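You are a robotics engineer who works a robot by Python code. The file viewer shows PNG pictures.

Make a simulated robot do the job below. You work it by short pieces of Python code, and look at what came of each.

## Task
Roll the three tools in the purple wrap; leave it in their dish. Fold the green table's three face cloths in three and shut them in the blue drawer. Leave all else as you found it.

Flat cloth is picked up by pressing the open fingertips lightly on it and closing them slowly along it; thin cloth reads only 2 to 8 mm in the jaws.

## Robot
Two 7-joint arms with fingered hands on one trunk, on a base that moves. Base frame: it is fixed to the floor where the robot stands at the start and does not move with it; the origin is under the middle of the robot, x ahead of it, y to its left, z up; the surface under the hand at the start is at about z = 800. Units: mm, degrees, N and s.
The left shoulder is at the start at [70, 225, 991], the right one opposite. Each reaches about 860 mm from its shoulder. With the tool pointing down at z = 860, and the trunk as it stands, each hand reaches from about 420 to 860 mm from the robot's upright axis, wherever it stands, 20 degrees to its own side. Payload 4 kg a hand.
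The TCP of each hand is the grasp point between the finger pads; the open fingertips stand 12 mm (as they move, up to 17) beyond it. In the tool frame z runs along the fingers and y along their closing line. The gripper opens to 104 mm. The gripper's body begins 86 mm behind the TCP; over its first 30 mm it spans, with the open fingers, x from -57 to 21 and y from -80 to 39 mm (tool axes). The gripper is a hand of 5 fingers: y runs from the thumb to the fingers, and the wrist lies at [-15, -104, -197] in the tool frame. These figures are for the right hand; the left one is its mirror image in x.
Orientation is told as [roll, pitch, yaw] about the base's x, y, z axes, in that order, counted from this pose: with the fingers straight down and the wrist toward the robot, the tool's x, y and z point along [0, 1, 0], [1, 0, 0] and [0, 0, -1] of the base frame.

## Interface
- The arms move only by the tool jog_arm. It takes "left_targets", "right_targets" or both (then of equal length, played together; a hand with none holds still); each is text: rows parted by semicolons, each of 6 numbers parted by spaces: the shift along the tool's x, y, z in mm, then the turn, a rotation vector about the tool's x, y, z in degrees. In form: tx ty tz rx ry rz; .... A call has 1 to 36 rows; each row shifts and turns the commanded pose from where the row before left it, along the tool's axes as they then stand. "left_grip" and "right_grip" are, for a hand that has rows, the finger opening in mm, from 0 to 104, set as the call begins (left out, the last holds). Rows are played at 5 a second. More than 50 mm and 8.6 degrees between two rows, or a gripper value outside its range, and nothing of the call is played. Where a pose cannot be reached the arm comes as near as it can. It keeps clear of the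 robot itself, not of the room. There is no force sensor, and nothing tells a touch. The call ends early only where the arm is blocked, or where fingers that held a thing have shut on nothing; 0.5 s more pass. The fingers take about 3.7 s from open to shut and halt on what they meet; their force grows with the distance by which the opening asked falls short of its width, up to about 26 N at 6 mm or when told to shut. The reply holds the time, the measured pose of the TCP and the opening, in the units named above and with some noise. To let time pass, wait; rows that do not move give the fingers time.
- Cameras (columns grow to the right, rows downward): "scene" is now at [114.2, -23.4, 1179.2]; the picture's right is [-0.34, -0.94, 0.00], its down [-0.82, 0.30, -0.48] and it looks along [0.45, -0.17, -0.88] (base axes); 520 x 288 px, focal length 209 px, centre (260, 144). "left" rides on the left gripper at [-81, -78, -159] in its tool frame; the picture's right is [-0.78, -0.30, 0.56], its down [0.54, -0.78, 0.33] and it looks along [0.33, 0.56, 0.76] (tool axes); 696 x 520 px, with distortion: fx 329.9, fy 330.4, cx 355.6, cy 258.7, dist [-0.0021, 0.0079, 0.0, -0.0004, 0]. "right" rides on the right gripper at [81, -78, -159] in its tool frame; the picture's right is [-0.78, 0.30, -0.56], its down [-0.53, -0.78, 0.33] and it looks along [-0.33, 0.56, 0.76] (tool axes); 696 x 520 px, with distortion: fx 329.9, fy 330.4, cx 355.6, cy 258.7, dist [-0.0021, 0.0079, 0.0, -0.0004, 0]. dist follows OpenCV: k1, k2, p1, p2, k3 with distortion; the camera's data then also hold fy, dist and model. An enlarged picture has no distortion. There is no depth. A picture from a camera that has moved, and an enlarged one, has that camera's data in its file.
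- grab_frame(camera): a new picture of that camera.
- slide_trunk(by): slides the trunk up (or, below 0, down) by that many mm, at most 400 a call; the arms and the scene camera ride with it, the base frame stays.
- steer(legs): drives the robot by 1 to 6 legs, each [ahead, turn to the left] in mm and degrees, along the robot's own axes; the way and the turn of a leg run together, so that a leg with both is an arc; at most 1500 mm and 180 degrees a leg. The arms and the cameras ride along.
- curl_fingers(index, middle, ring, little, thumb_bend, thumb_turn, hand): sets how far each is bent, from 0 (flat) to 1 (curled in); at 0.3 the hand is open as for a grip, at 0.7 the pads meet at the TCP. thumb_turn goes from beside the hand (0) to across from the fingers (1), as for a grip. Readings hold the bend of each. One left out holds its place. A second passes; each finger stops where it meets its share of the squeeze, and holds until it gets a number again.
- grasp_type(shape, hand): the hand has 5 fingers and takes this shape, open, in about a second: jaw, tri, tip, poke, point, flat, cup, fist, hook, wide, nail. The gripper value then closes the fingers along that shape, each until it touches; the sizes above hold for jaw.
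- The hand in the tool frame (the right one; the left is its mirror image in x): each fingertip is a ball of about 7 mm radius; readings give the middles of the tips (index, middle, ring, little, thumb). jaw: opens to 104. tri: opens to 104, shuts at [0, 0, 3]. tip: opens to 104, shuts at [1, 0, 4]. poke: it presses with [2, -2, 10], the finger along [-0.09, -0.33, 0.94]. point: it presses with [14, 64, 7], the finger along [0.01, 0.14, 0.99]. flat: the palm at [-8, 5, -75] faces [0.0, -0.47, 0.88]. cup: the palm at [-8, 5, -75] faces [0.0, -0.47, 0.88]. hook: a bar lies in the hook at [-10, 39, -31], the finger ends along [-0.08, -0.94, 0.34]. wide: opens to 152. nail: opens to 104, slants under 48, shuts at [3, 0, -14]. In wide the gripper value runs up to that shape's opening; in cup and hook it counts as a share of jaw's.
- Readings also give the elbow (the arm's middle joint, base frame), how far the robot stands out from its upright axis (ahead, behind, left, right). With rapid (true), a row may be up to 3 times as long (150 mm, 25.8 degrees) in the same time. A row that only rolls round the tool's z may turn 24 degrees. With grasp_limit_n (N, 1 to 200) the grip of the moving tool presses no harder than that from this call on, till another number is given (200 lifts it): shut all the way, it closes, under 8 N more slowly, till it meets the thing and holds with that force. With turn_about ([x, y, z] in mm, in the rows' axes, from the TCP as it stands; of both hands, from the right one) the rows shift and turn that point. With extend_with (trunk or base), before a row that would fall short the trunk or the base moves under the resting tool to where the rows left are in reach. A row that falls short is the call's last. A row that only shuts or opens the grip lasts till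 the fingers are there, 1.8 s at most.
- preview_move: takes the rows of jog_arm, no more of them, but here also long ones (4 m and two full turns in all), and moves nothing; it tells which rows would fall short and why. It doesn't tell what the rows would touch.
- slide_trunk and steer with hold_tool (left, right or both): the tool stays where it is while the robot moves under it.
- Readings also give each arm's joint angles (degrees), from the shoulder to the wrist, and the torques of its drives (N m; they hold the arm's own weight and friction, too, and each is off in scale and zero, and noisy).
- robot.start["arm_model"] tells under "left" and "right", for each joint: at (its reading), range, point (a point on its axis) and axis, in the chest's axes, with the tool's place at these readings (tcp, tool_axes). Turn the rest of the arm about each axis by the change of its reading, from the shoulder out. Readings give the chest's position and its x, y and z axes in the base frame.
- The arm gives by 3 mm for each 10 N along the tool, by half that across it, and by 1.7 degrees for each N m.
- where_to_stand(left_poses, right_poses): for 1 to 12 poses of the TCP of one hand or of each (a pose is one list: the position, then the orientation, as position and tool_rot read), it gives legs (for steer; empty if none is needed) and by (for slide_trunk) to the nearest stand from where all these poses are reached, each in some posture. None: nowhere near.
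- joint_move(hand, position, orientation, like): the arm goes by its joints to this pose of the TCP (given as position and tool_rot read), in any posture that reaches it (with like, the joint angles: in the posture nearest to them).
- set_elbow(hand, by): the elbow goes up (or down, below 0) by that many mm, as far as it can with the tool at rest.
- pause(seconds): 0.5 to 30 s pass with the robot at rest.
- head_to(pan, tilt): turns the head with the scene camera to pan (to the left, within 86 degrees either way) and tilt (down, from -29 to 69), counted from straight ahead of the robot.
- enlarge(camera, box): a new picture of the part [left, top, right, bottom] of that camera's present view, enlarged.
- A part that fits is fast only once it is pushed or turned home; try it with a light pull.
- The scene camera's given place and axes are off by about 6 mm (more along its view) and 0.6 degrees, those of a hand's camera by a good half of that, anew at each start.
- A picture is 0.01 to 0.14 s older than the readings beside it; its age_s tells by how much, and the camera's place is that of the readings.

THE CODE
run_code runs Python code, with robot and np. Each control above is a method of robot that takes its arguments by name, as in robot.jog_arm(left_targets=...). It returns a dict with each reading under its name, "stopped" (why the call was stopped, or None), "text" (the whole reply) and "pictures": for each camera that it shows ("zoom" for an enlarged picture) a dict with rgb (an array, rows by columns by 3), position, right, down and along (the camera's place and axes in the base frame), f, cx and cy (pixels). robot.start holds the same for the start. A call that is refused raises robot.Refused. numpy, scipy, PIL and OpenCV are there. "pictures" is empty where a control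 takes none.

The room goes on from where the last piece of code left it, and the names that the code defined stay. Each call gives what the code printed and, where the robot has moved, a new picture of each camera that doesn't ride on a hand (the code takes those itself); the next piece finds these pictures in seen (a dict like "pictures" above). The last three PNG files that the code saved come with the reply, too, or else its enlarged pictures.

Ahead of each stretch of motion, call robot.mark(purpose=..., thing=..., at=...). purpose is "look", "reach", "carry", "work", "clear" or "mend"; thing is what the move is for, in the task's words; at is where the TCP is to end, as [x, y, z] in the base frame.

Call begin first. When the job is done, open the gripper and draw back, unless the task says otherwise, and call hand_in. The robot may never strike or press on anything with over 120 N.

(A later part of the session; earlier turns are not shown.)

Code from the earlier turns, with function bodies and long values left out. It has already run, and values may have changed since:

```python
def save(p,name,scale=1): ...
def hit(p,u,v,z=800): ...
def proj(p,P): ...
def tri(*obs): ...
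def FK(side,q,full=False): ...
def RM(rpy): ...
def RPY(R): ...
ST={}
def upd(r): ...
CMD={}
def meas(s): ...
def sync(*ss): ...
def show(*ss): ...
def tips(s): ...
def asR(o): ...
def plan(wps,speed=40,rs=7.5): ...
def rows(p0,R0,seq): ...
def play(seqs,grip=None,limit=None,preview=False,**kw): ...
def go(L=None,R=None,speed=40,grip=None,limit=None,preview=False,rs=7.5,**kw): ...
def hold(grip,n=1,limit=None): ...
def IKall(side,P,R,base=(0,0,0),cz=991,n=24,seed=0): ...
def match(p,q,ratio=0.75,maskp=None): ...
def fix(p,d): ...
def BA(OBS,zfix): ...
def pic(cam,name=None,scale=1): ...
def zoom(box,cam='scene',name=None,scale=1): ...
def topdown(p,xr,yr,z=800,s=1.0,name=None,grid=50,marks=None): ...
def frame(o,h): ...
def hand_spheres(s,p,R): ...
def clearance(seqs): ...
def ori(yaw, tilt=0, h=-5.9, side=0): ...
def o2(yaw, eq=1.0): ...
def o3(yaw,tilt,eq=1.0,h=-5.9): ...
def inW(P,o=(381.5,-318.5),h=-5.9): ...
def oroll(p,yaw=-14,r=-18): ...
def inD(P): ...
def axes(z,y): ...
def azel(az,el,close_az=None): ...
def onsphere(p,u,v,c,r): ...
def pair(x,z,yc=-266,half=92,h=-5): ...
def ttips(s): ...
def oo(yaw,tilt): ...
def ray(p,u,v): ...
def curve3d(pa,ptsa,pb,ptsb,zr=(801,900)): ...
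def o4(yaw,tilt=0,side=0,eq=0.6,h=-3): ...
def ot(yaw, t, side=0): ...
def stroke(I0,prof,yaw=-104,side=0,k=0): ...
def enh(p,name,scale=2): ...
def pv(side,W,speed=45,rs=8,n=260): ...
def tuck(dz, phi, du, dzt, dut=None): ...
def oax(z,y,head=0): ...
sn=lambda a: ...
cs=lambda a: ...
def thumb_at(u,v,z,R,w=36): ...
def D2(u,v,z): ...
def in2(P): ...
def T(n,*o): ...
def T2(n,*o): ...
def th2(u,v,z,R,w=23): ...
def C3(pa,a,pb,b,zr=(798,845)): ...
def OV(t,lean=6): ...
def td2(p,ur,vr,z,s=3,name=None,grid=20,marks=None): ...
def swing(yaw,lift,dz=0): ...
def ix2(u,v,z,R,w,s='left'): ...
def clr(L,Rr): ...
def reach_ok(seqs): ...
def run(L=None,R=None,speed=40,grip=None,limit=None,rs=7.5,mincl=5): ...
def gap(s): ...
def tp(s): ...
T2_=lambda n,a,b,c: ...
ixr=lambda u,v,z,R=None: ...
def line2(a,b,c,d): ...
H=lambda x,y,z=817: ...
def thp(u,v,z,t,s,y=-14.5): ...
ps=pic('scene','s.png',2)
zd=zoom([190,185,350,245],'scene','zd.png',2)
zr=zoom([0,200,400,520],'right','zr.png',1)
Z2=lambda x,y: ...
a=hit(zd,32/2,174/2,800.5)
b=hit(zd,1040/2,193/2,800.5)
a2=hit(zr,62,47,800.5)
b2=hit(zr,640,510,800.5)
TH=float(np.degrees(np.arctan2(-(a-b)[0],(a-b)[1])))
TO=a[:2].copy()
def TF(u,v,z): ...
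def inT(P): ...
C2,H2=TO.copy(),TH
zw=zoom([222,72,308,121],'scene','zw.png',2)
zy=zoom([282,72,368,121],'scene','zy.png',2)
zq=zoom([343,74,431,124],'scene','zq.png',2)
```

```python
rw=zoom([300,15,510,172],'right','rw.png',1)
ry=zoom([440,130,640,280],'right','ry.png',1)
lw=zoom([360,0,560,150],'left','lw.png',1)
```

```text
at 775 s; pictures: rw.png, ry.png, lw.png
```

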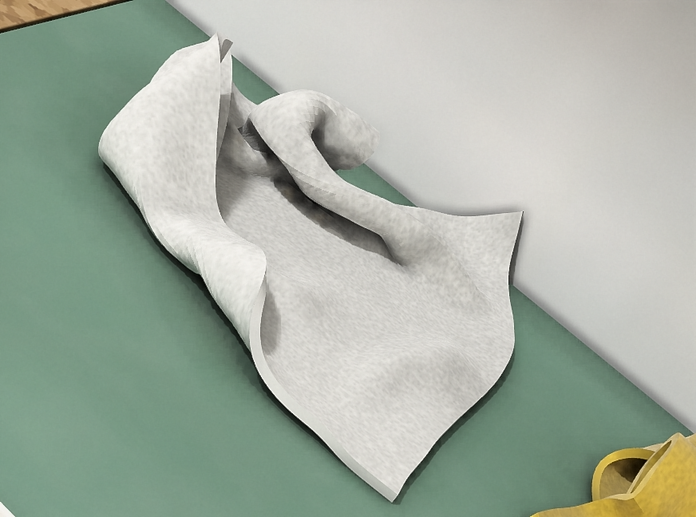

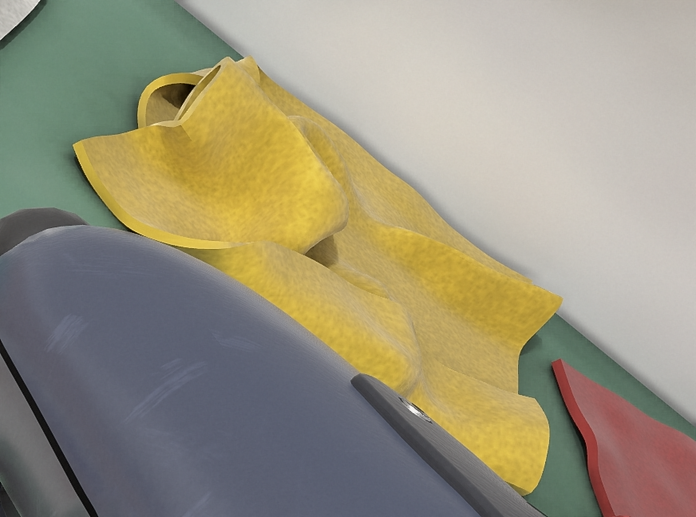

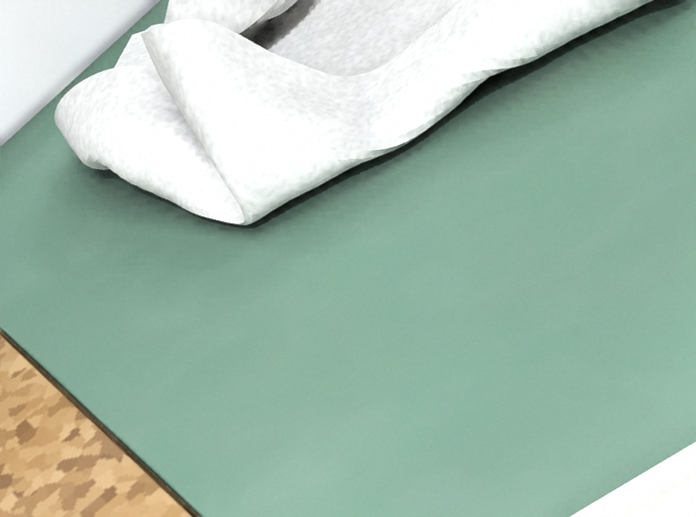

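```python
S=lambda z,x,y:(z,x/2,y/2)
wNR=T('white NR',S(zw,715,525),(rw,397,497))
wNL=T('white NL',S(zw,186,195),(rw,217,36))
wFR=T('white FR',S(zw,577,33),(rw,523,211))
T('white edge peak',S(zw,412,387),(rw,265,257))
print('white right edge'); P=C3(rw,[(420,468),(450,425),(485,388),(512,350),(512,300),(512,255)],zw,[(x/2,y/2) for x,y in [(716,525),(706,440),(703,300),(697,230),(675,180),(630,128),(605,90),(577,33)]],(798,860))
Q=np.vstack([wNR,P,wFR]); print('len',np.linalg.norm(np.diff(Q,axis=0),axis=1).sum())
yNL=T('yellow NL',S(zy,148,420),(ry,75,146))
yNR=T('yellow NR',S(zy,826,412),(ry,527,493))
T('yellow ridge R',S(zy,773,298),(ry,535,398))
T('yellow ridge2',S(zy,744,143),(ry,562,297))
print('yellow near edge'); C3(ry,[(95,185),(130,230),(170,243),(220,246)],zy,[(x/2,y/2) for x,y in [(148,424),(200,450),(250,461),(300,455),(345,435),(380,405)]],(798,850))
print('yellow left edge'); C3(ry,[(100,137),(140,128),(178,124)],zy,[(x/2,y/2) for x,y in [(148,420),(175,375),(203,335),(228,320)]],(798,850))
T('red FL',S(zq,73,162),(ry,555,361))
for n,q in [('red NL',(208,428)),('red NR',(978,503)),('red FR',(720,137))]: print(n,np.round(in2(hit(zq,q[0]/2,q[1]/2,806)),0))
```

```text
white NR [ 709.7 -156.1  803.3] [0.5, 0.5] [ 348.4 -276.6  803.3]
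white NL [835.   20.3 853.9] [0.3, 0.3] [458.1 -90.1 853.9]
white FR [ 956.2 -131.7  833.1] [0.7, 0.7] [ 591.9 -231.2  833.1]
white edge peak [762.2 -55.1 824.4] [0.0, 0.0] [ 392.1 -171.5  824.4]
white right edge
[([387, -277, 798], '0.9'), ([413, -275, 808], '0.3'), ([459, -276, 810], '0.3'), ([494, -274, 816], '0.1'), ([547, -257, 813], '0.1'), ([567, -242, 822], '0.1')]
len 260.5971689715525
yellow NL [ 756.2 -211.3  806. ] [0.4, 0.4] [ 399.5 -327.6  806. ]
yellow NR [ 738.2 -447.4  812.5] [0.1, 0.1] [ 401.7 -564.4  812.5]
yellow ridge R [ 786.5 -441.   823.7] [0.3, 0.3] [ 449.3 -553.9  823.7]
yellow ridge2 [ 864.9 -452.1  833.1] [0.2, 0.2] [ 528.4 -558.2  833.1]
yellow near edge
[([384, -343, 807], '0.2'), ([386, -367, 800], '0.4'), ([380, -381, 810], '0.2'), ([380, -395, 822], '0.1')]
yellow left edge
[([411, -334, 810], '0.2'), ([431, -346, 814], '0.1'), ([429, -356, 826], '1.4')]
red FL [ 872.4 -483.9  804.8] [0.7, 0.7] [ 538.6 -589.3  804.8]
red NL [ 385. -599.  806.]
red NR [ 353. -856.  806.]
red FR [ 560. -852.  806.]
at 775 s; pictures: none, as the robot has not moved
```

```python
def OTb(yaw,t=0,side=0): return ot(yaw+H2,t,side)
def pose6(P,R): return [float(x) for x in P]+[float(x) for x in RPY(R)]
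Ls=[(D2(394,-344,812),OTb(-45,2)),(D2(458,-90,857),OTb(-20,0)),(D2(60,-285,815),OTb(-10,0,-8)),(D2(360,-285,825),OTb(-10,0,-8)),(D2(270,-285,1090),OTb(-10,0,-8))]
Rs=[(D2(408,-549,812),OTb(0,2)),(D2(356,-262,812),OTb(10,2)),(D2(400,-650,812),OTb(0,10)),(D2(60,-515,815),OTb(10,0,8)),(D2(270,-515,1090),OTb(10,0,8))]
for nm,l,r in [('all',Ls,Rs),('yellow',Ls[:1],Rs[:1]),('white',Ls[1:2],Rs[1:2]),('red',None,Rs[2:3]),('stage',Ls[2:],Rs[3:])]:
    kw={}
    if l: kw['left_poses']=[pose6(*x) for x in l]
    if r: kw['right_poses']=[pose6(*x) for x in r]
    print(nm,robot.where_to_stand(**kw)['text'][:400])
am=robot.start['arm_model']['right']; print({k:(v if k!='joints' else None) for k,v in am.items()} if isinstance(am,dict) else am)
```

```text
all legs: [[0.0, -18.4], [237.2, 0.0], [0.0, 18.4]]
by: 100.0
yellow legs: [[0.0, -18.4], [237.2, 0.0], [0.0, 18.4]]
by: 0.0
white legs: [[0.0, -18.4], [237.2, 0.0], [0.0, 18.4]]
by: 0.0
red legs: [[0.0, -45.0], [212.1, 0.0], [0.0, 45.0]]
by: 0.0
stage legs: [[150.0, 0.0]]
by: 0.0
{'at': [20.55, 81.52, -5.12, 137.88, -111.77, 81.87, -131.36], 'range': [[-66.0, 170.0], [-23.0, 147.0], [-147.0, 147.0], [2.0, 144.0], [-164.0, 164.0], [-115.0, 115.0], [-172.0, 172.0]], 'point': [[69.9, -154.9, 0.1], [69.9, -224.9, 0.1], [75.0, -322.8, -13.6], [106.2, -551.1, -40.1], [181.5, -490.5, -10.1], [309.6, -333.9, 49.3], [342.8, -333.9, 5.4]], 'axis': [[0.0, -1.0, 0.0001], [-0.9363, 0.0, -0.3512], [0.0518, -0.9891, -0.138], [-0.2624, -0.1468, 0.9537], [0.6078, 0.7425, 0.2815], [-0.5988, 0.6614, -0.4517], [0.6023, 0.0001, -0.7983]], 'slides': [False, False, False, False, False, False, False], 'tcp': [414.2, -318.9, -147.9], 'tool_axes': [[0.0005, 1.0, 0.0005], [1.0, -0.0005, 0.0006], [0.0006, 0.0005, -1.0]]}
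at 775 s; pictures: scene
```

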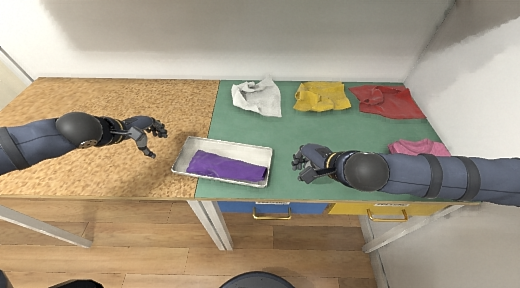

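```python
robot.mark(purpose='reach',thing='yellow face cloth',at=list(D2(400,-440,850)))
r=upd(robot.steer(legs=[[120,0]])); print(r['stopped'],ST['robot x, y, heading'],ST['chest position']); sync()
print(np.round(in2([*ST['robot x, y, heading'][:2],0]),0))
for s in ('left','right'): print(s,np.round(in2(meas(s)[0]),0),np.round(in2(ST[s+'_elbow']),0))
ps=pic('scene','s.png',2)
```

```text
None [101.0, -31.0, -9.5] [103.2, -30.7, 1197.2]
[-269. -204.    0.]
left [245. 105. 893.] [-103.  335. 1171.]
right [ 163. -313.  884.] [ -17. -690. 1134.]
at 777 s; pictures: scene, s.png
```

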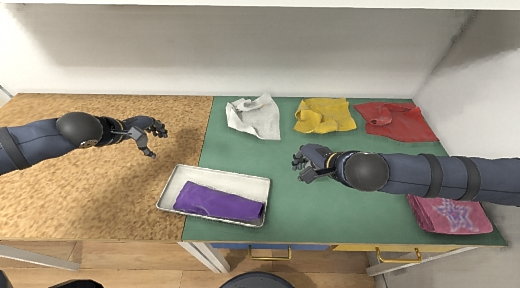

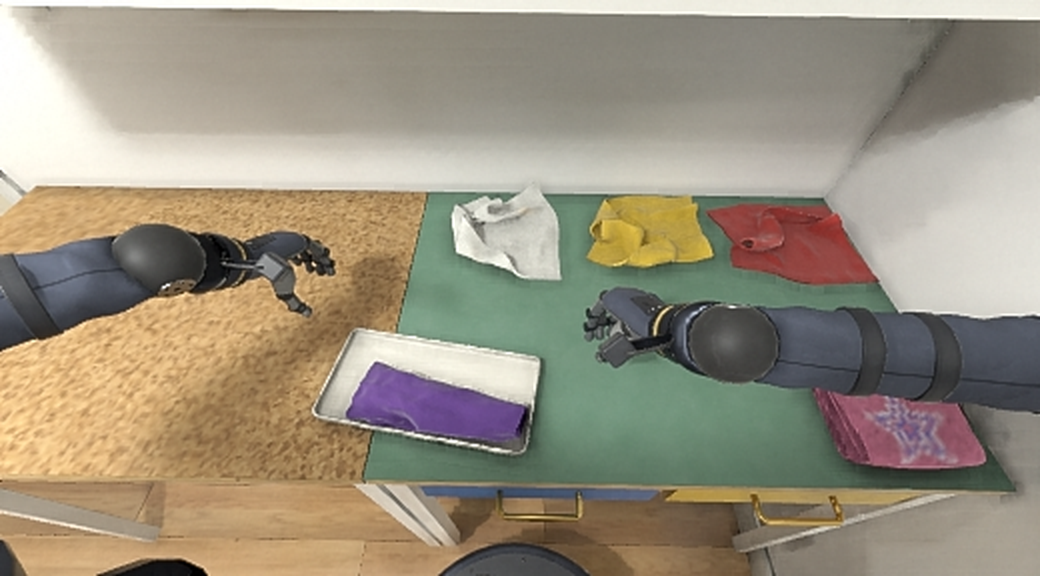

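```python
print(np.round(in2(hit(ps,364/2,478/2,800.5)),1),np.round(in2(hit(ps,427/2,192/2,800.5)),1))
OLy=OTb(-42,2,0); ORy=OTb(4,2,0)
WL=[(D2(300,-100,915),OTb(-22,2,-3)),(D2(370,-300,885),OTb(-38,2,0)),(D2(390,-340,856),OLy)]
WR=[(D2(250,-430,895),OTb(10,4,6)),(D2(370,-530,885),OTb(5,2,2)),(D2(404,-548,856),ORy)]
robot.mark(purpose='reach',thing='yellow face cloth',at=list(D2(394,-344,812)))
print(run(WL,WR,[45,45,22],grip={'left':26,'right':26}))
show(); tp('left'); tp('right')
pb=pic('left','l.png',1); pr=pic('right','r.png',1)
zs=zoom([265,80,395,153],'scene','zs.png',2)
```

```text
[  2.5   0.1 800.5] [592.1   7.8 800.5]
True
left pos [ 744.7 -222.5  856.7] rot [-0.1, -2.1, -46.9] err [-1.   0.3  0.7] w 25.6 elbow [516.0, 131.0, 1089.0] q [70.3, 3.9, -82.4, 56.2, 57.7, -46.6, 20.2]
right pos [ 740.7 -431.2  856.7] rot [0.0, -2.2, -0.8] err [-1.1  0.   0.7] w 23.9 elbow [348.0, -514.0, 1164.0] q [83.7, 43.0, -107.2, 70.2, -109.1, 32.5, -146.4]
t 780.0 stopped None
left [[400.6, -357.1, 853.6], [411.6, -345.3, 853.4], [421.7, -333.1, 857.2], [434.0, -323.2, 869.8], [373.4, -325.7, 852.8]] gap 41.6
right [[422.8, -540.5, 853.9], [423.2, -558.0, 853.0], [424.2, -574.6, 857.0], [428.5, -588.6, 869.7], [382.2, -549.0, 853.2]] gap 41.5
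at 780 s; pictures: scene, l.png, r.png, zs.png
```

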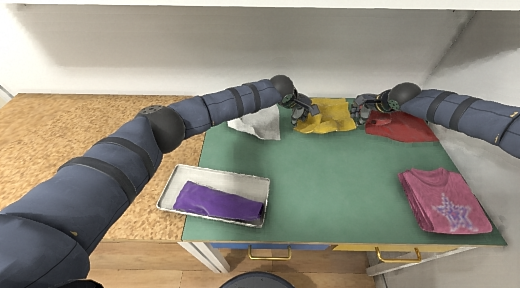

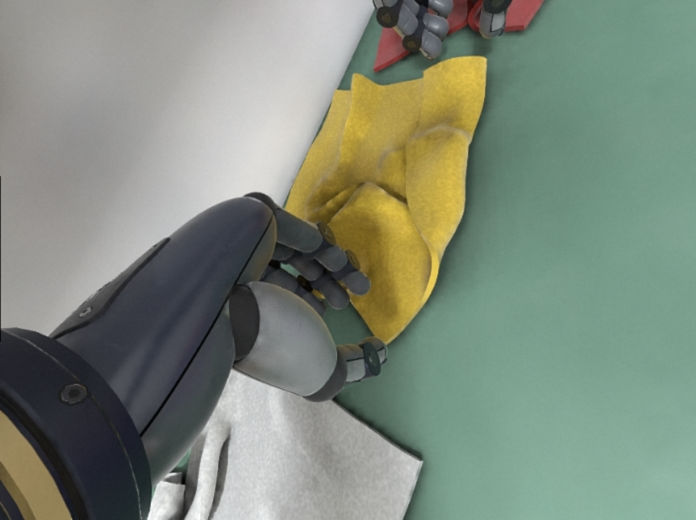

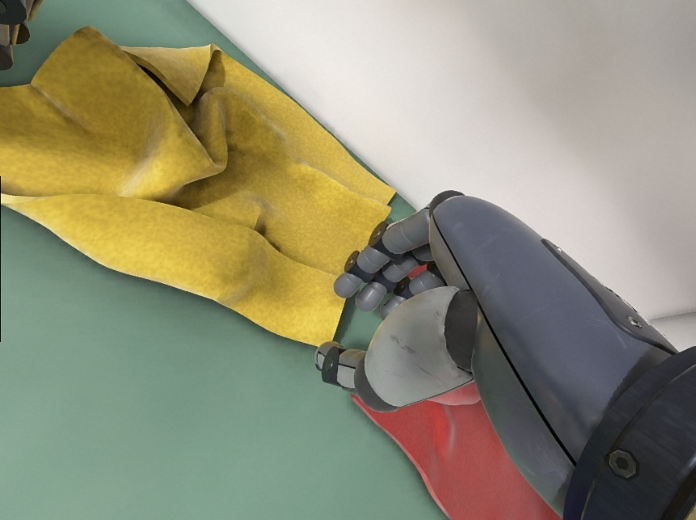

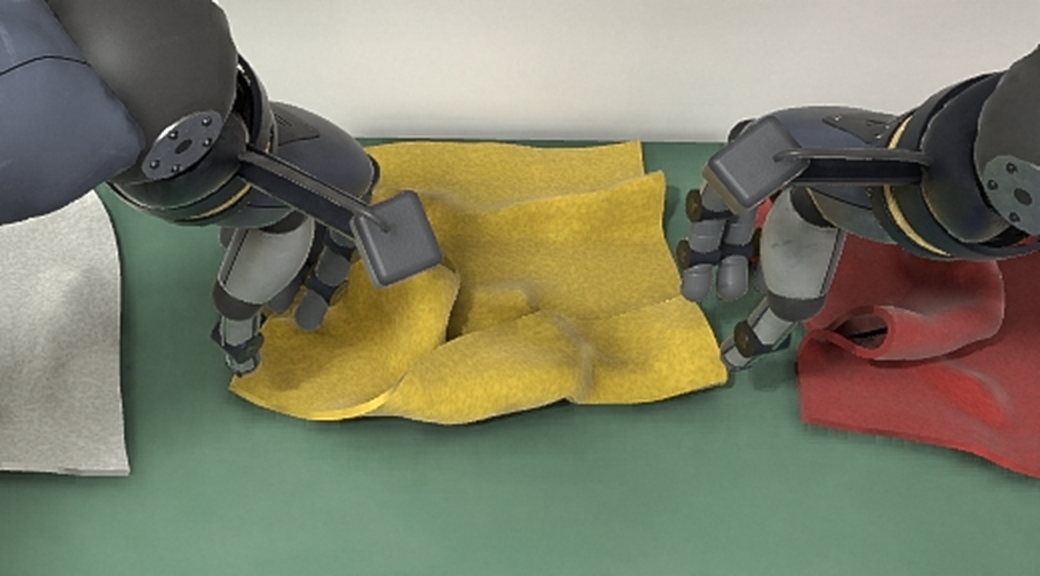

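```python
zr=zoom([150,190,390,370],'right','zr.png',1)
zl=zoom([370,40,540,170],'left','zl.png',1)
zl2=zoom([330,170,560,350],'left','zl2.png',1)
```

```text
at 780 s; pictures: zr.png, zl.png, zl2.png
```

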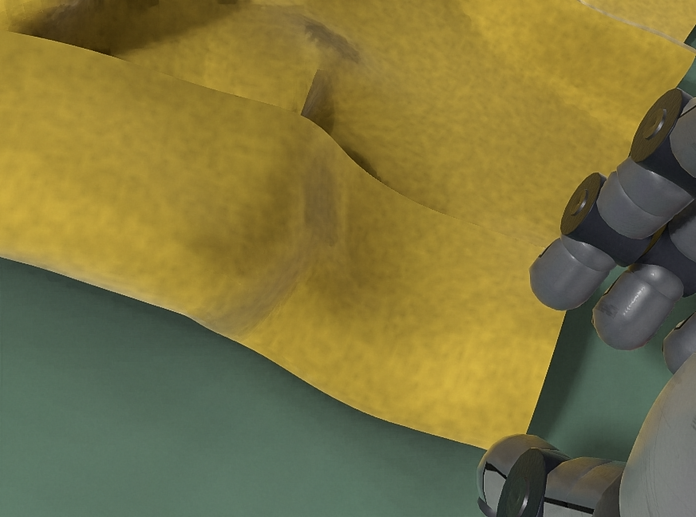

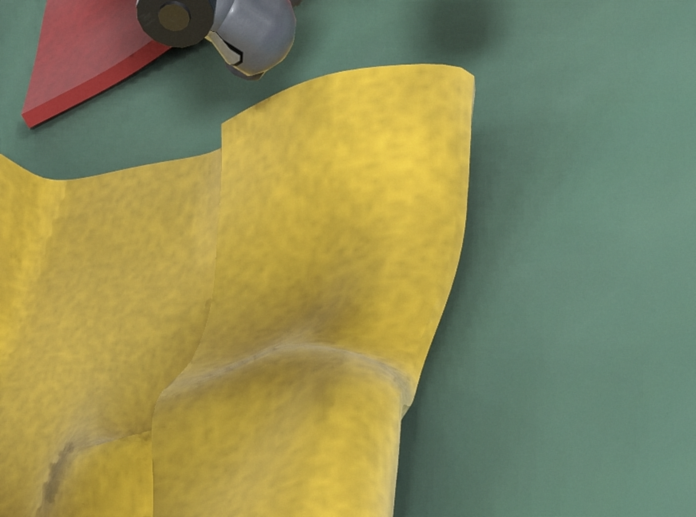

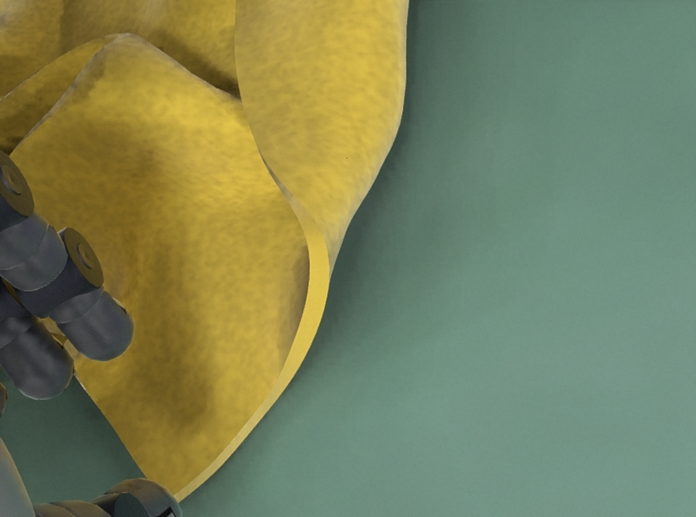

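```python
T('NR true',(zl,222,122),S(zs,683,296),(ry,535,398))
print('edge R'); C3(zr,[(520,236),(470,220),(420,205),(370,172),(305,115)],zl,[(222,122),(221,200),(217,270),(205,330),(180,372),(156,402),(152,450),(155,515)],(798,850))
print('right edge of flap'); C3(zl,[(260,100),(320,76),(400,66),(465,68)],zs,[(x/2,y/2) for x,y in [(683,296),(700,315),(715,340),(725,365),(727,382)]],(798,850))
print('right edge of base'); C3(zl,[(215,150),(150,165),(60,180)],zs,[(x/2,y/2) for x,y in [(686,310),(678,285),(668,260),(660,238),(660,215)]],(798,850))
T('NL',(zl2,174,497),S(zs,230,388),(ry,75,146))
print('edge L'); C3(zl2,[(205,467),(245,420),(280,375),(303,320),(310,260)],ry,[(78,146),(100,185),(133,225),(170,238),(220,242),(250,243)],(798,850))
print('left edge'); C3(zl2,[(145,475),(110,425),(80,380)],ry,[(75,145),(100,137),(140,128),(178,124)],(798,850))
td2(pb,(330,600),(-620,-260),812,2.5,'td.png',marks=[in2(t) for t in tips('left')]+[in2(t) for t in tips('right')]);
```

```text
NR true [ 787.4 -440.4  823.4] [1.7, 2.0, 1.3] [ 450.2 -553.2  823.4]
edge R
[([456, -543, 807], '0.1'), ([451, -529, 808], '0.8'), ([434, -513, 826], '4.6'), ([436, -500, 821], '0.6'), ([448, -481, 806], '0.3')]
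right edge of flap
[([433, -544, 836], '0.2'), ([423, -550, 834], '0.0'), ([412, -558, 826], '0.2'), ([402, -561, 820], '0.1')]
right edge of base
[([458, -555, 816], '0.1'), ([477, -556, 814], '0.1'), ([506, -557, 813], '0.1')]
NL [ 754.3 -211.3  806.6] [1.1, 1.1, 0.4] [ 397.6 -327.8  806.6]
edge L
[([392, -339, 806], '0.3'), ([388, -353, 804], '0.4'), ([384, -366, 804], '0.5'), ([379, -379, 812], '0.5'), ([377, -391, 824], '0.2')]
left edge
[([408, -331, 806], '0.3'), ([421, -339, 810], '0.2'), ([435, -346, 812], '0.3')]
at 780 s; pictures: td.png
```

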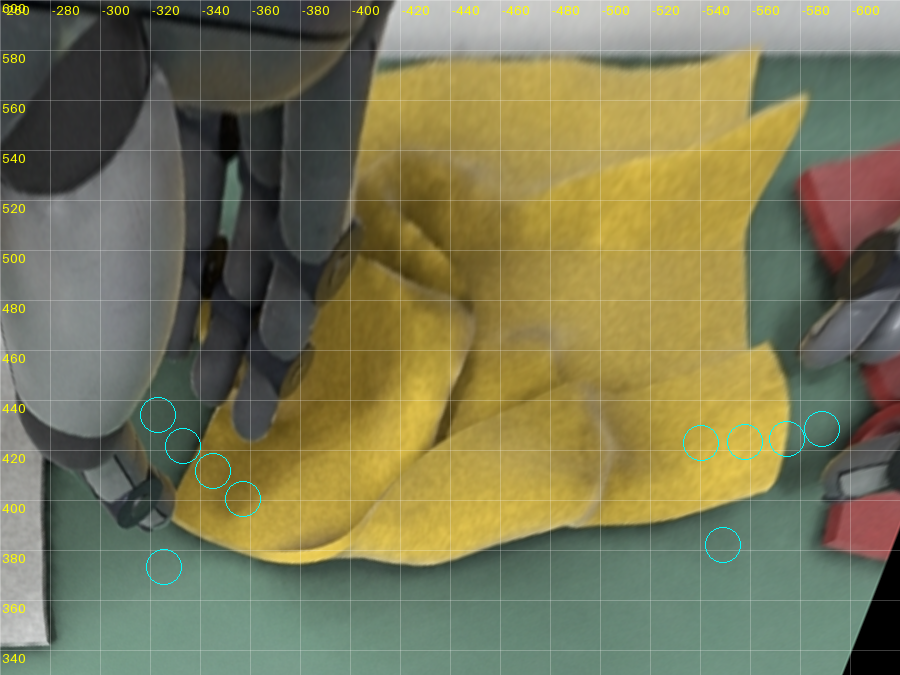

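```python
OLy=OTb(-22,5,0); ORy=OTb(8,-24,0)
L1=th2(383.5,-338.5,808.8,OLy,26)
R1=ix2(466,-537,815,ORy,42,'right')
up=lambda W,h:(W[0]+np.array([0,0,h]),W[1])
WL=[up(L1,24),up(L1,6),L1]; WR=[up(R1,28),up(R1,8),R1]
print(run(WL,WR,[14,10,4],grip={'left':26,'right':42},limit=14))
show(); tp('left'); tp('right')
zl=zoom([290,220,490,420],'left','zl.png',1)
zr=zoom([200,200,440,420],'right','zr.png',1)
zs=zoom([265,80,395,153],'scene','zs.png',2)
```

```text
PREVIEW: right hand would fall short: row 2, 3, 4, 5, 6 (row 2: joint 7 at its end (1 is at the shoulder); short by 4.0 mm and 2.0 degrees; no clear posture reaches the last pose from here; it does with the base 100.0 mm ahead and 0.0 to the left; it does with the tool turned by [2.0, -30.0, 0.0] degrees about the base axes; with extend_with the robot looks for a place from which the rows are in reach)
False
left pos [ 744.7 -222.5  856.7] rot [-0.1, -2.1, -46.9] err [-1.   0.3  0.7] w 25.6 elbow [516.0, 131.0, 1089.0] q [70.3, 3.9, -82.4, 56.2, 57.7, -46.6, 20.2]
right pos [ 740.7 -431.2  856.7] rot [0.0, -2.2, -0.8] err [-1.1  0.   0.7] w 23.9 elbow [348.0, -514.0, 1164.0] q [83.7, 43.0, -107.2, 70.2, -109.1, 32.5, -146.4]
t 780.0 stopped None
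left [[400.6, -357.1, 853.6], [411.6, -345.3, 853.4], [421.7, -333.1, 857.2], [434.0, -323.2, 869.8], [373.4, -325.7, 852.8]] gap 41.6
right [[422.8, -540.5, 853.9], [423.2, -558.0, 853.0], [424.2, -574.6, 857.0], [428.5, -588.6, 869.7], [382.2, -549.0, 853.2]] gap 41.5
at 780 s; pictures: scene, zl.png, zr.png, zs.png
```

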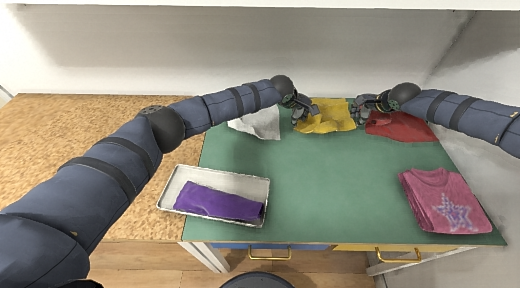

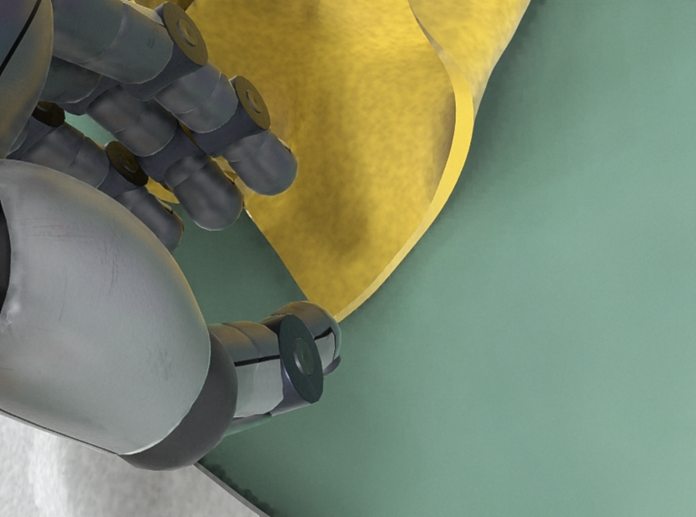

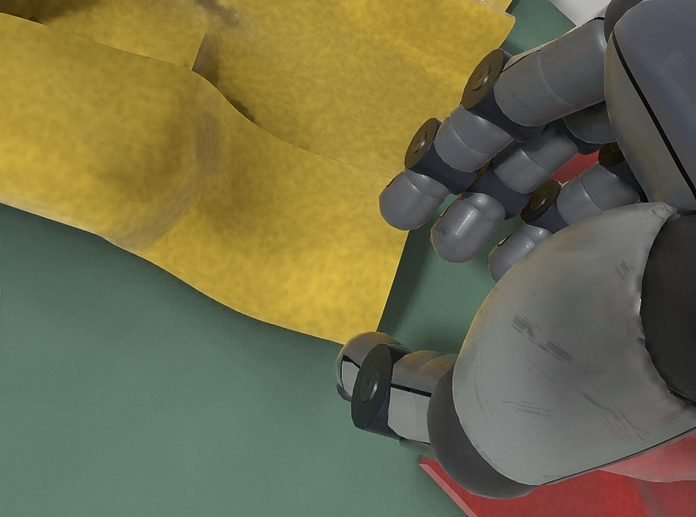

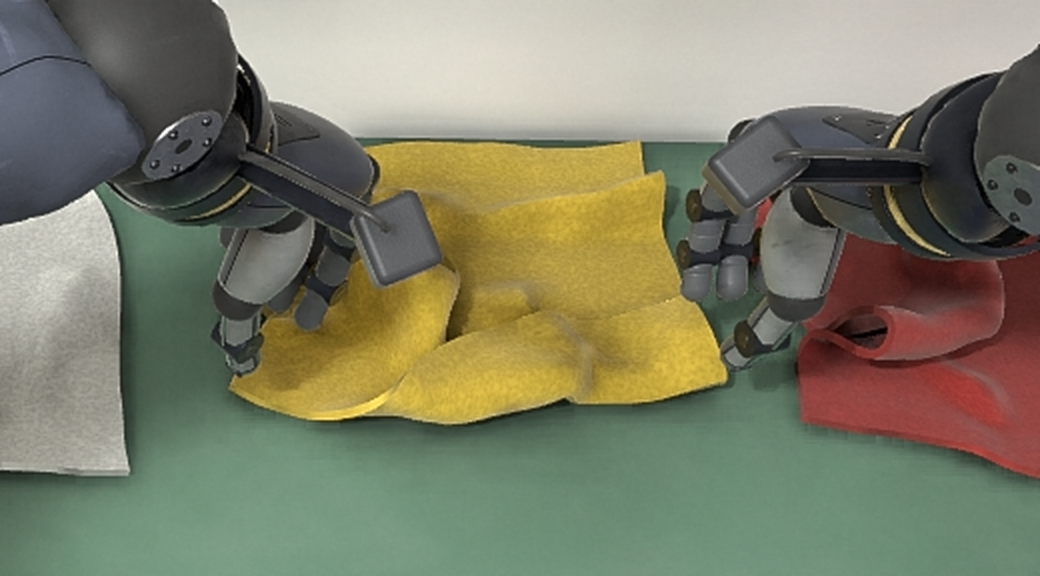

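```python
print(run(WL,None,[14,10,4],grip={'left':26},limit=14))
show('left'); tp('left')
zl=zoom([290,220,490,420],'left','zl.png',1)
zs=zoom([265,80,395,153],'scene','zs.png',2)
```

```text
True
left pos [ 756.  -230.   814.7] rot [0.1, -5.3, -26.8] err [-1.3 -0.1  1.1] w 25.6 elbow [502.0, 101.0, 1069.0] q [66.8, -1.6, -86.4, 51.2, 36.2, -47.9, 52.4]
t 781.7 stopped None
left [[417.9, -358.6, 812.8], [424.2, -343.7, 812.6], [429.3, -328.8, 816.4], [436.7, -314.9, 829.1], [381.7, -338.5, 809.7]] gap 41.5
at 782 s; pictures: scene, zl.png, zs.png
```

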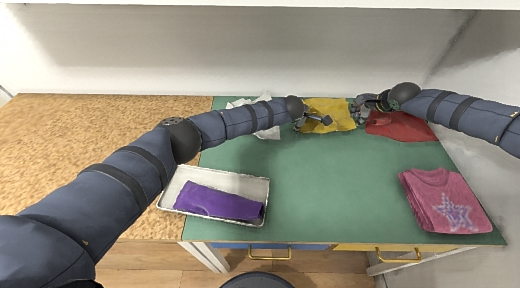

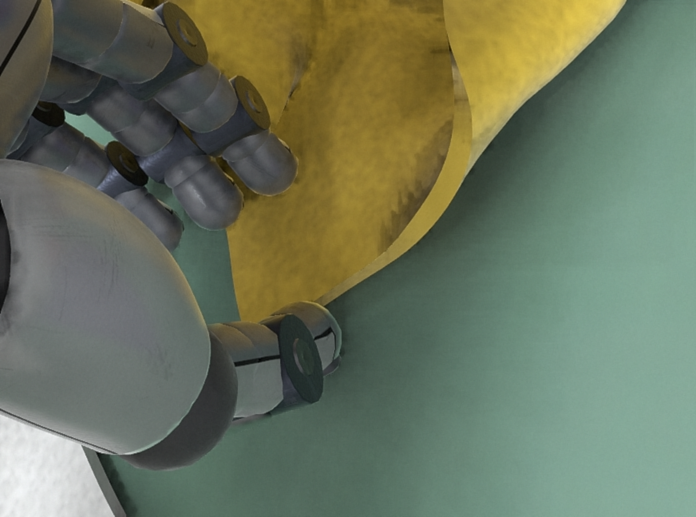

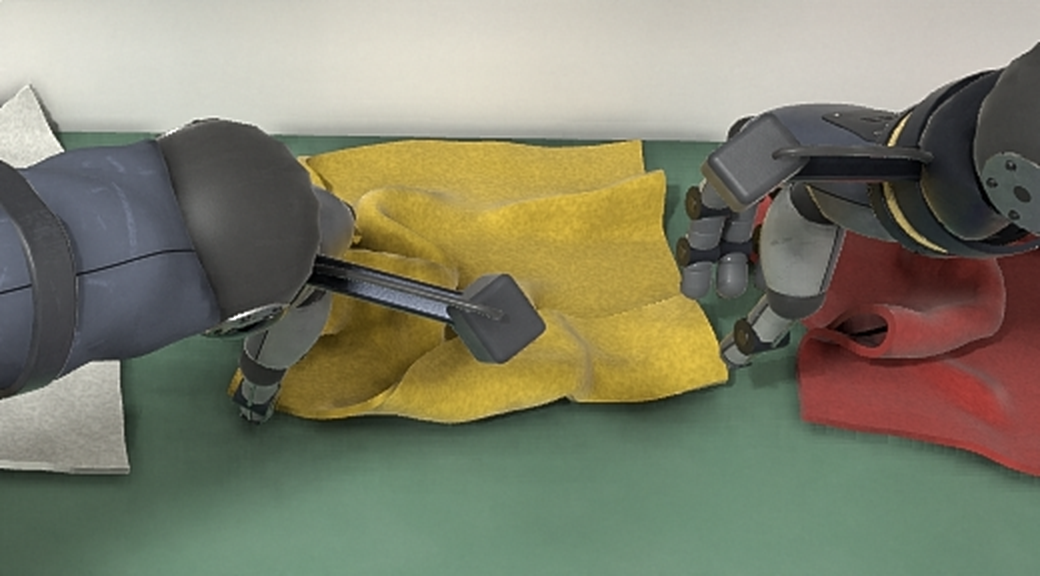

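```python
p,R=CMD['left']
play({'left':[(p-[0,0,1.2],R)]*10},{'left':0},14)
show('left'); tp('left')
zl=zoom([290,220,490,420],'left','zl.png',1)
robot.mark(purpose='carry',thing='yellow face cloth',at=list(D2(385,-338,845)))
print(run(L=[(p+[0,0,10],R),(D2(385,-338,845),R)],speed=10))
show('left'); tp('left')
zl=zoom([290,170,560,440],'left','zl2.png',1)
zs=zoom([265,80,395,153],'scene','zs.png',2)
```

```text
left pos [ 756.1 -230.7  815.5] rot [0.1, -5.3, -26.9] err [-1.2 -0.8  3.1] w 0.0 elbow [502.0, 100.0, 1069.0] q [66.9, -1.7, -86.3, 50.9, 36.3, -47.7, 52.2]
t 783.8 stopped None
left [[401.9, -354.8, 811.7], [407.9, -338.3, 812.1], [411.2, -321.5, 815.9], [417.9, -307.9, 828.2], [391.4, -343.3, 810.4]] gap 15.7
True
left pos [ 739.4 -220.1  845.8] rot [0.1, -5.2, -26.8] err [-1.5  0.3  0.8] w 0.0 elbow [511.0, 129.0, 1076.0] q [68.3, 3.5, -85.1, 63.0, 35.2, -54.7, 55.4]
t 785.2 stopped None
left [[384.3, -345.6, 842.0], [390.4, -329.1, 842.4], [393.5, -312.4, 846.2], [400.3, -298.8, 858.5], [373.8, -334.2, 840.7]] gap 15.6
at 786 s; pictures: scene, zl.png, zl2.png, zs.png
```

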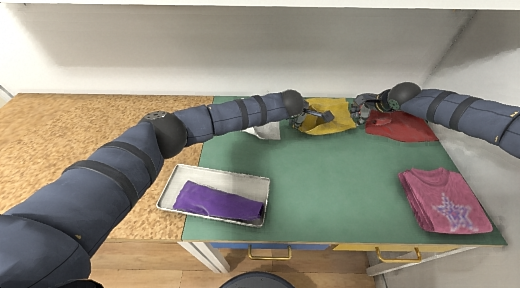

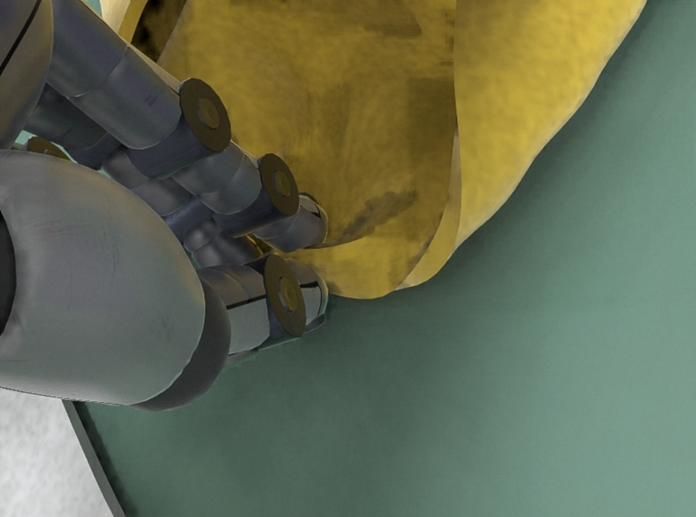

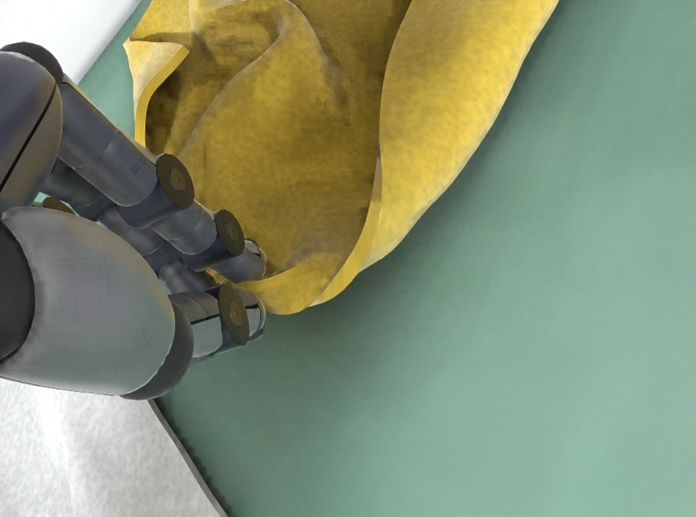

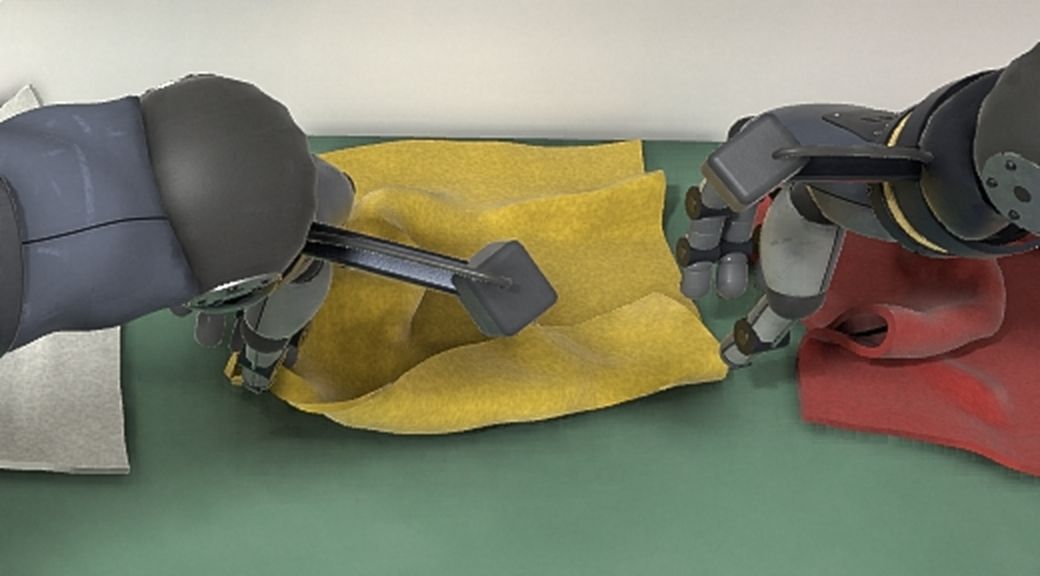

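```python
robot.mark(purpose='carry',thing='yellow face cloth',at=list(D2(180,-300,905)))
WL=[(D2(330,-330,880),OTb(-20,4,0)),(D2(180,-300,905),OTb(-12,2,-4))]
WR=[(D2(385,-560,885),OTb(6,0,2)),(D2(330,-545,895),OTb(10,-2,4))]
print(run(WL,WR,[22,26]))
show(); tp('left')
pb=pic('left','l.png',1); pr=pic('right','r.png',1)
zs=zoom([245,85,405,175],'scene','zs.png',2)
```

```text
True
left pos [ 538.9 -164.9  905.5] rot [-3.9, -2.2, -16.8] err [-1.   0.1  0.5] w 0.0 elbow [510.0, 196.0, 1064.0] q [65.5, 14.9, -85.7, 114.4, 28.2, -92.5, 87.4]
right pos [ 667.4 -420.8  896.2] rot [4.2, 2.0, 4.9] err [-1.   1.1  1.2] w 23.9 elbow [291.0, -554.0, 1186.0] q [88.4, 55.3, -105.6, 87.4, -101.2, 38.9, -154.2]
t 788.4 stopped None
left [[179.2, -307.8, 901.6], [184.0, -290.6, 901.2], [184.4, -273.8, 903.9], [189.7, -257.9, 915.2], [168.6, -298.3, 901.0]] gap 14.2
at 788 s; pictures: scene, l.png, r.png, zs.png
```

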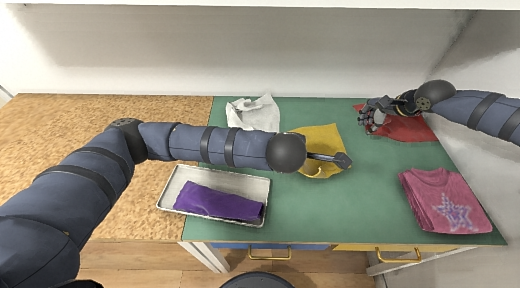

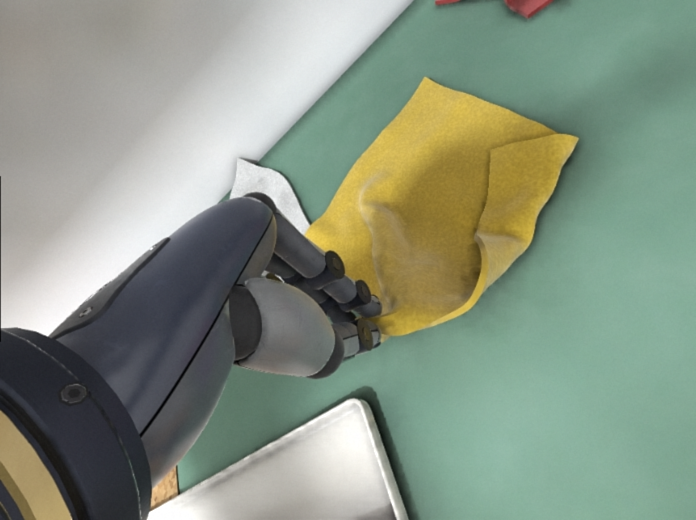

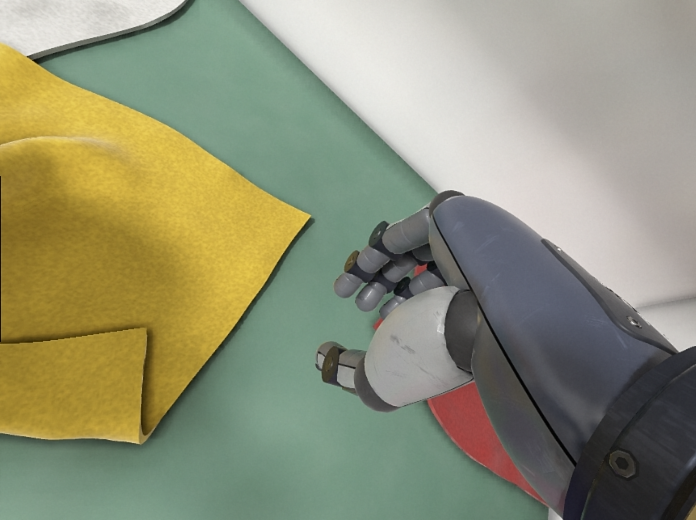

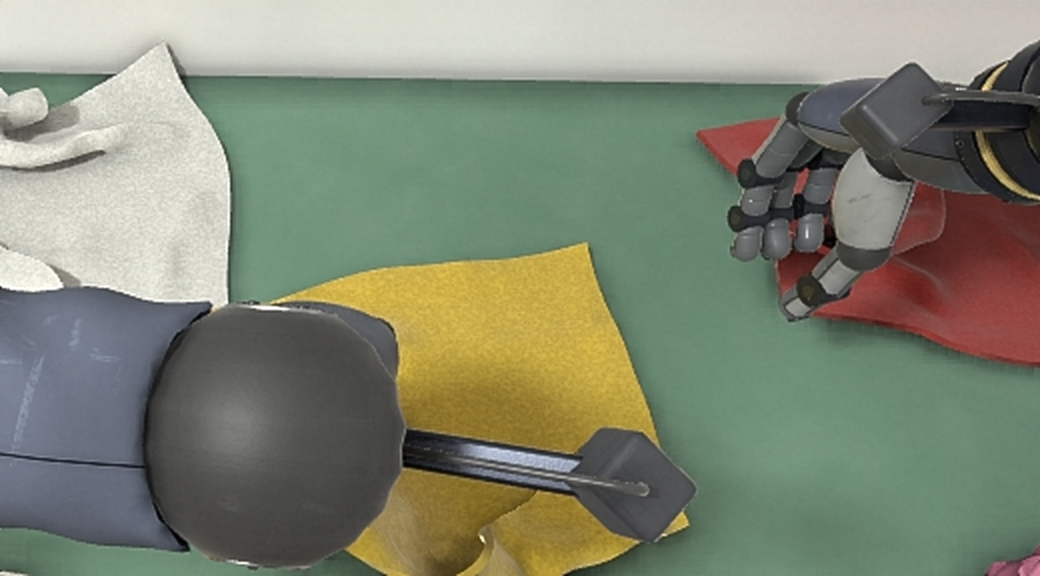

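```python
T('NR',(pb,491,150),(pr,147,328)); T('fold end',(pb,578,139),(pr,143,443)); T('FR',(pb,426,78),(pr,312,216))
robot.mark(purpose='work',thing='yellow face cloth',at=list(D2(230,-340,1080)))
WL=[(D2(200,-315,990),OTb(-12,2,-8)),(D2(230,-340,1080),OTb(-10,2,-14))]
WR=[(D2(300,-560,915),OTb(10,4,8)),(D2(260,-580,930),OTb(10,10,12))]
print(run(WL,WR,[30,30]))
show(); tp('left')
pb=pic('left','l.png',1); pr=pic('right','r.png',1)
zs=zoom([235,60,425,190],'scene','zs.png',2)
```

```text
NR [ 625.7 -333.   810.7] [0.4, 0.4] [ 279.9 -460.1  810.7]
fold end [ 572.9 -372.1  809.4] [0.1, 0.1] [ 230.6 -503.5  809.4]
FR [ 776.9 -380.   804. ] [0.0, 0.0] [ 434.5 -493.9  804. ]
True
left pos [ 584.3 -209.  1080.6] rot [-13.9, -2.3, -15.0] err [-2.   0.1  0.6] w 0.0 elbow [533.0, 163.0, 1142.0] q [79.0, 9.5, -66.5, 105.8, 46.0, -95.6, 81.6]
right pos [ 594.8 -449.3  931.4] rot [11.9, -10.1, 5.2] err [-0.8  1.5  1.4] w 23.9 elbow [175.0, -592.0, 1188.0] q [87.8, 76.6, -104.7, 103.7, -95.5, 25.4, -163.1]
t 790.4 stopped None
left [[228.2, -348.4, 1078.1], [232.7, -331.3, 1074.6], [232.6, -314.3, 1074.3], [237.8, -296.8, 1082.6], [217.4, -339.4, 1076.2]] gap 14.2
at 791 s; pictures: scene, l.png, r.png, zs.png
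```

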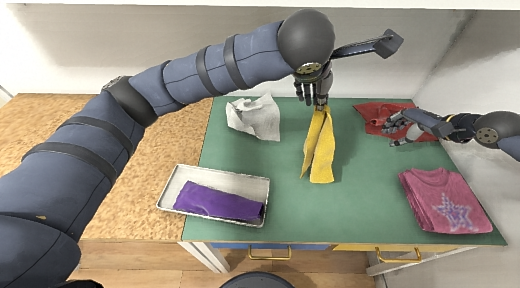

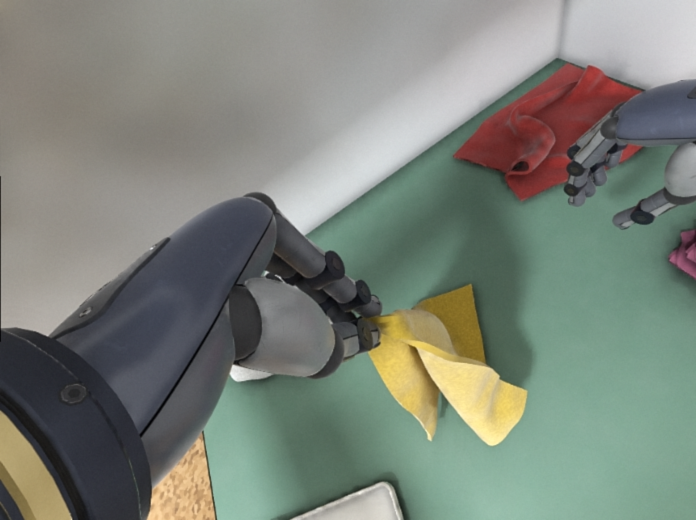

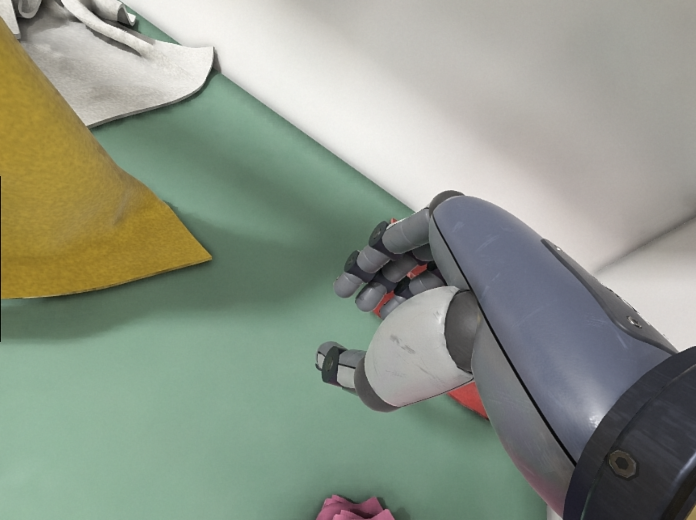

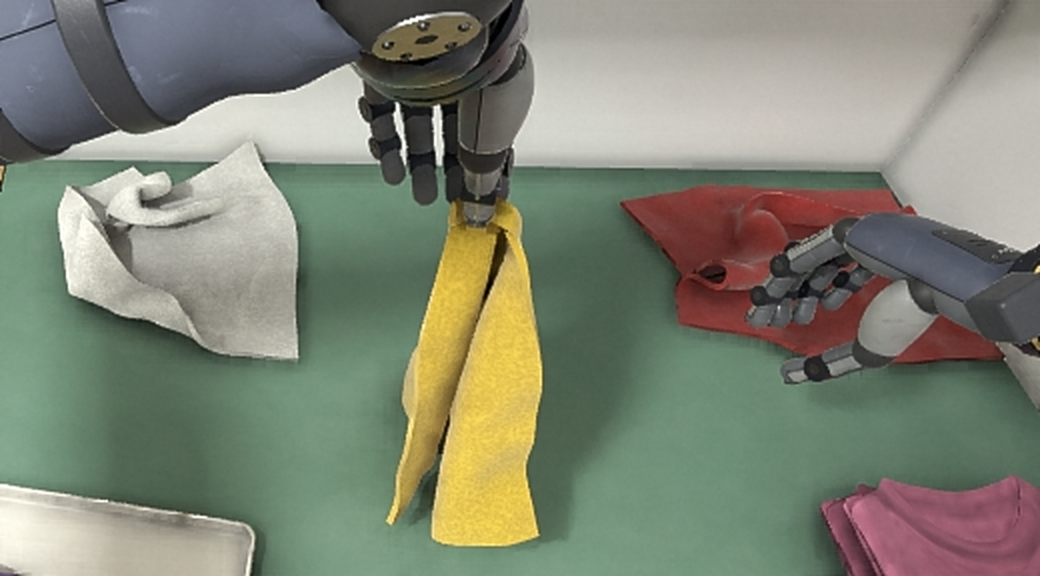

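```python
zl=zoom([350,270,560,460],'left','zl.png',1)
zs2=zoom([285,145,365,190],'scene','zs.png',2)
T('A (left)',(pb,430,440),S(zs,390,523))
T('B',(pb,492,446),S(zs,434,543))
T('C',(pb,526,391),S(zs,538,537))
T('FR',(pb,472,285),(pr,212,258))
```

```text
A (left) [ 534.5 -180.6  843.9] [12.5, 12.5] [ 175.9 -316.   843.9]
B [ 506.8 -217.8  842.9] [3.0, 3.0] [ 151.5 -355.5  842.9]
C [ 522.3 -291.   820.6] [5.1, 5.1] [ 173.2 -427.1  820.6]
FR [ 664.5 -335.9  806. ] [0.8, 0.8] [ 318.8 -459.6  806. ]
at 795 s; pictures: zl.png, zs.png
```

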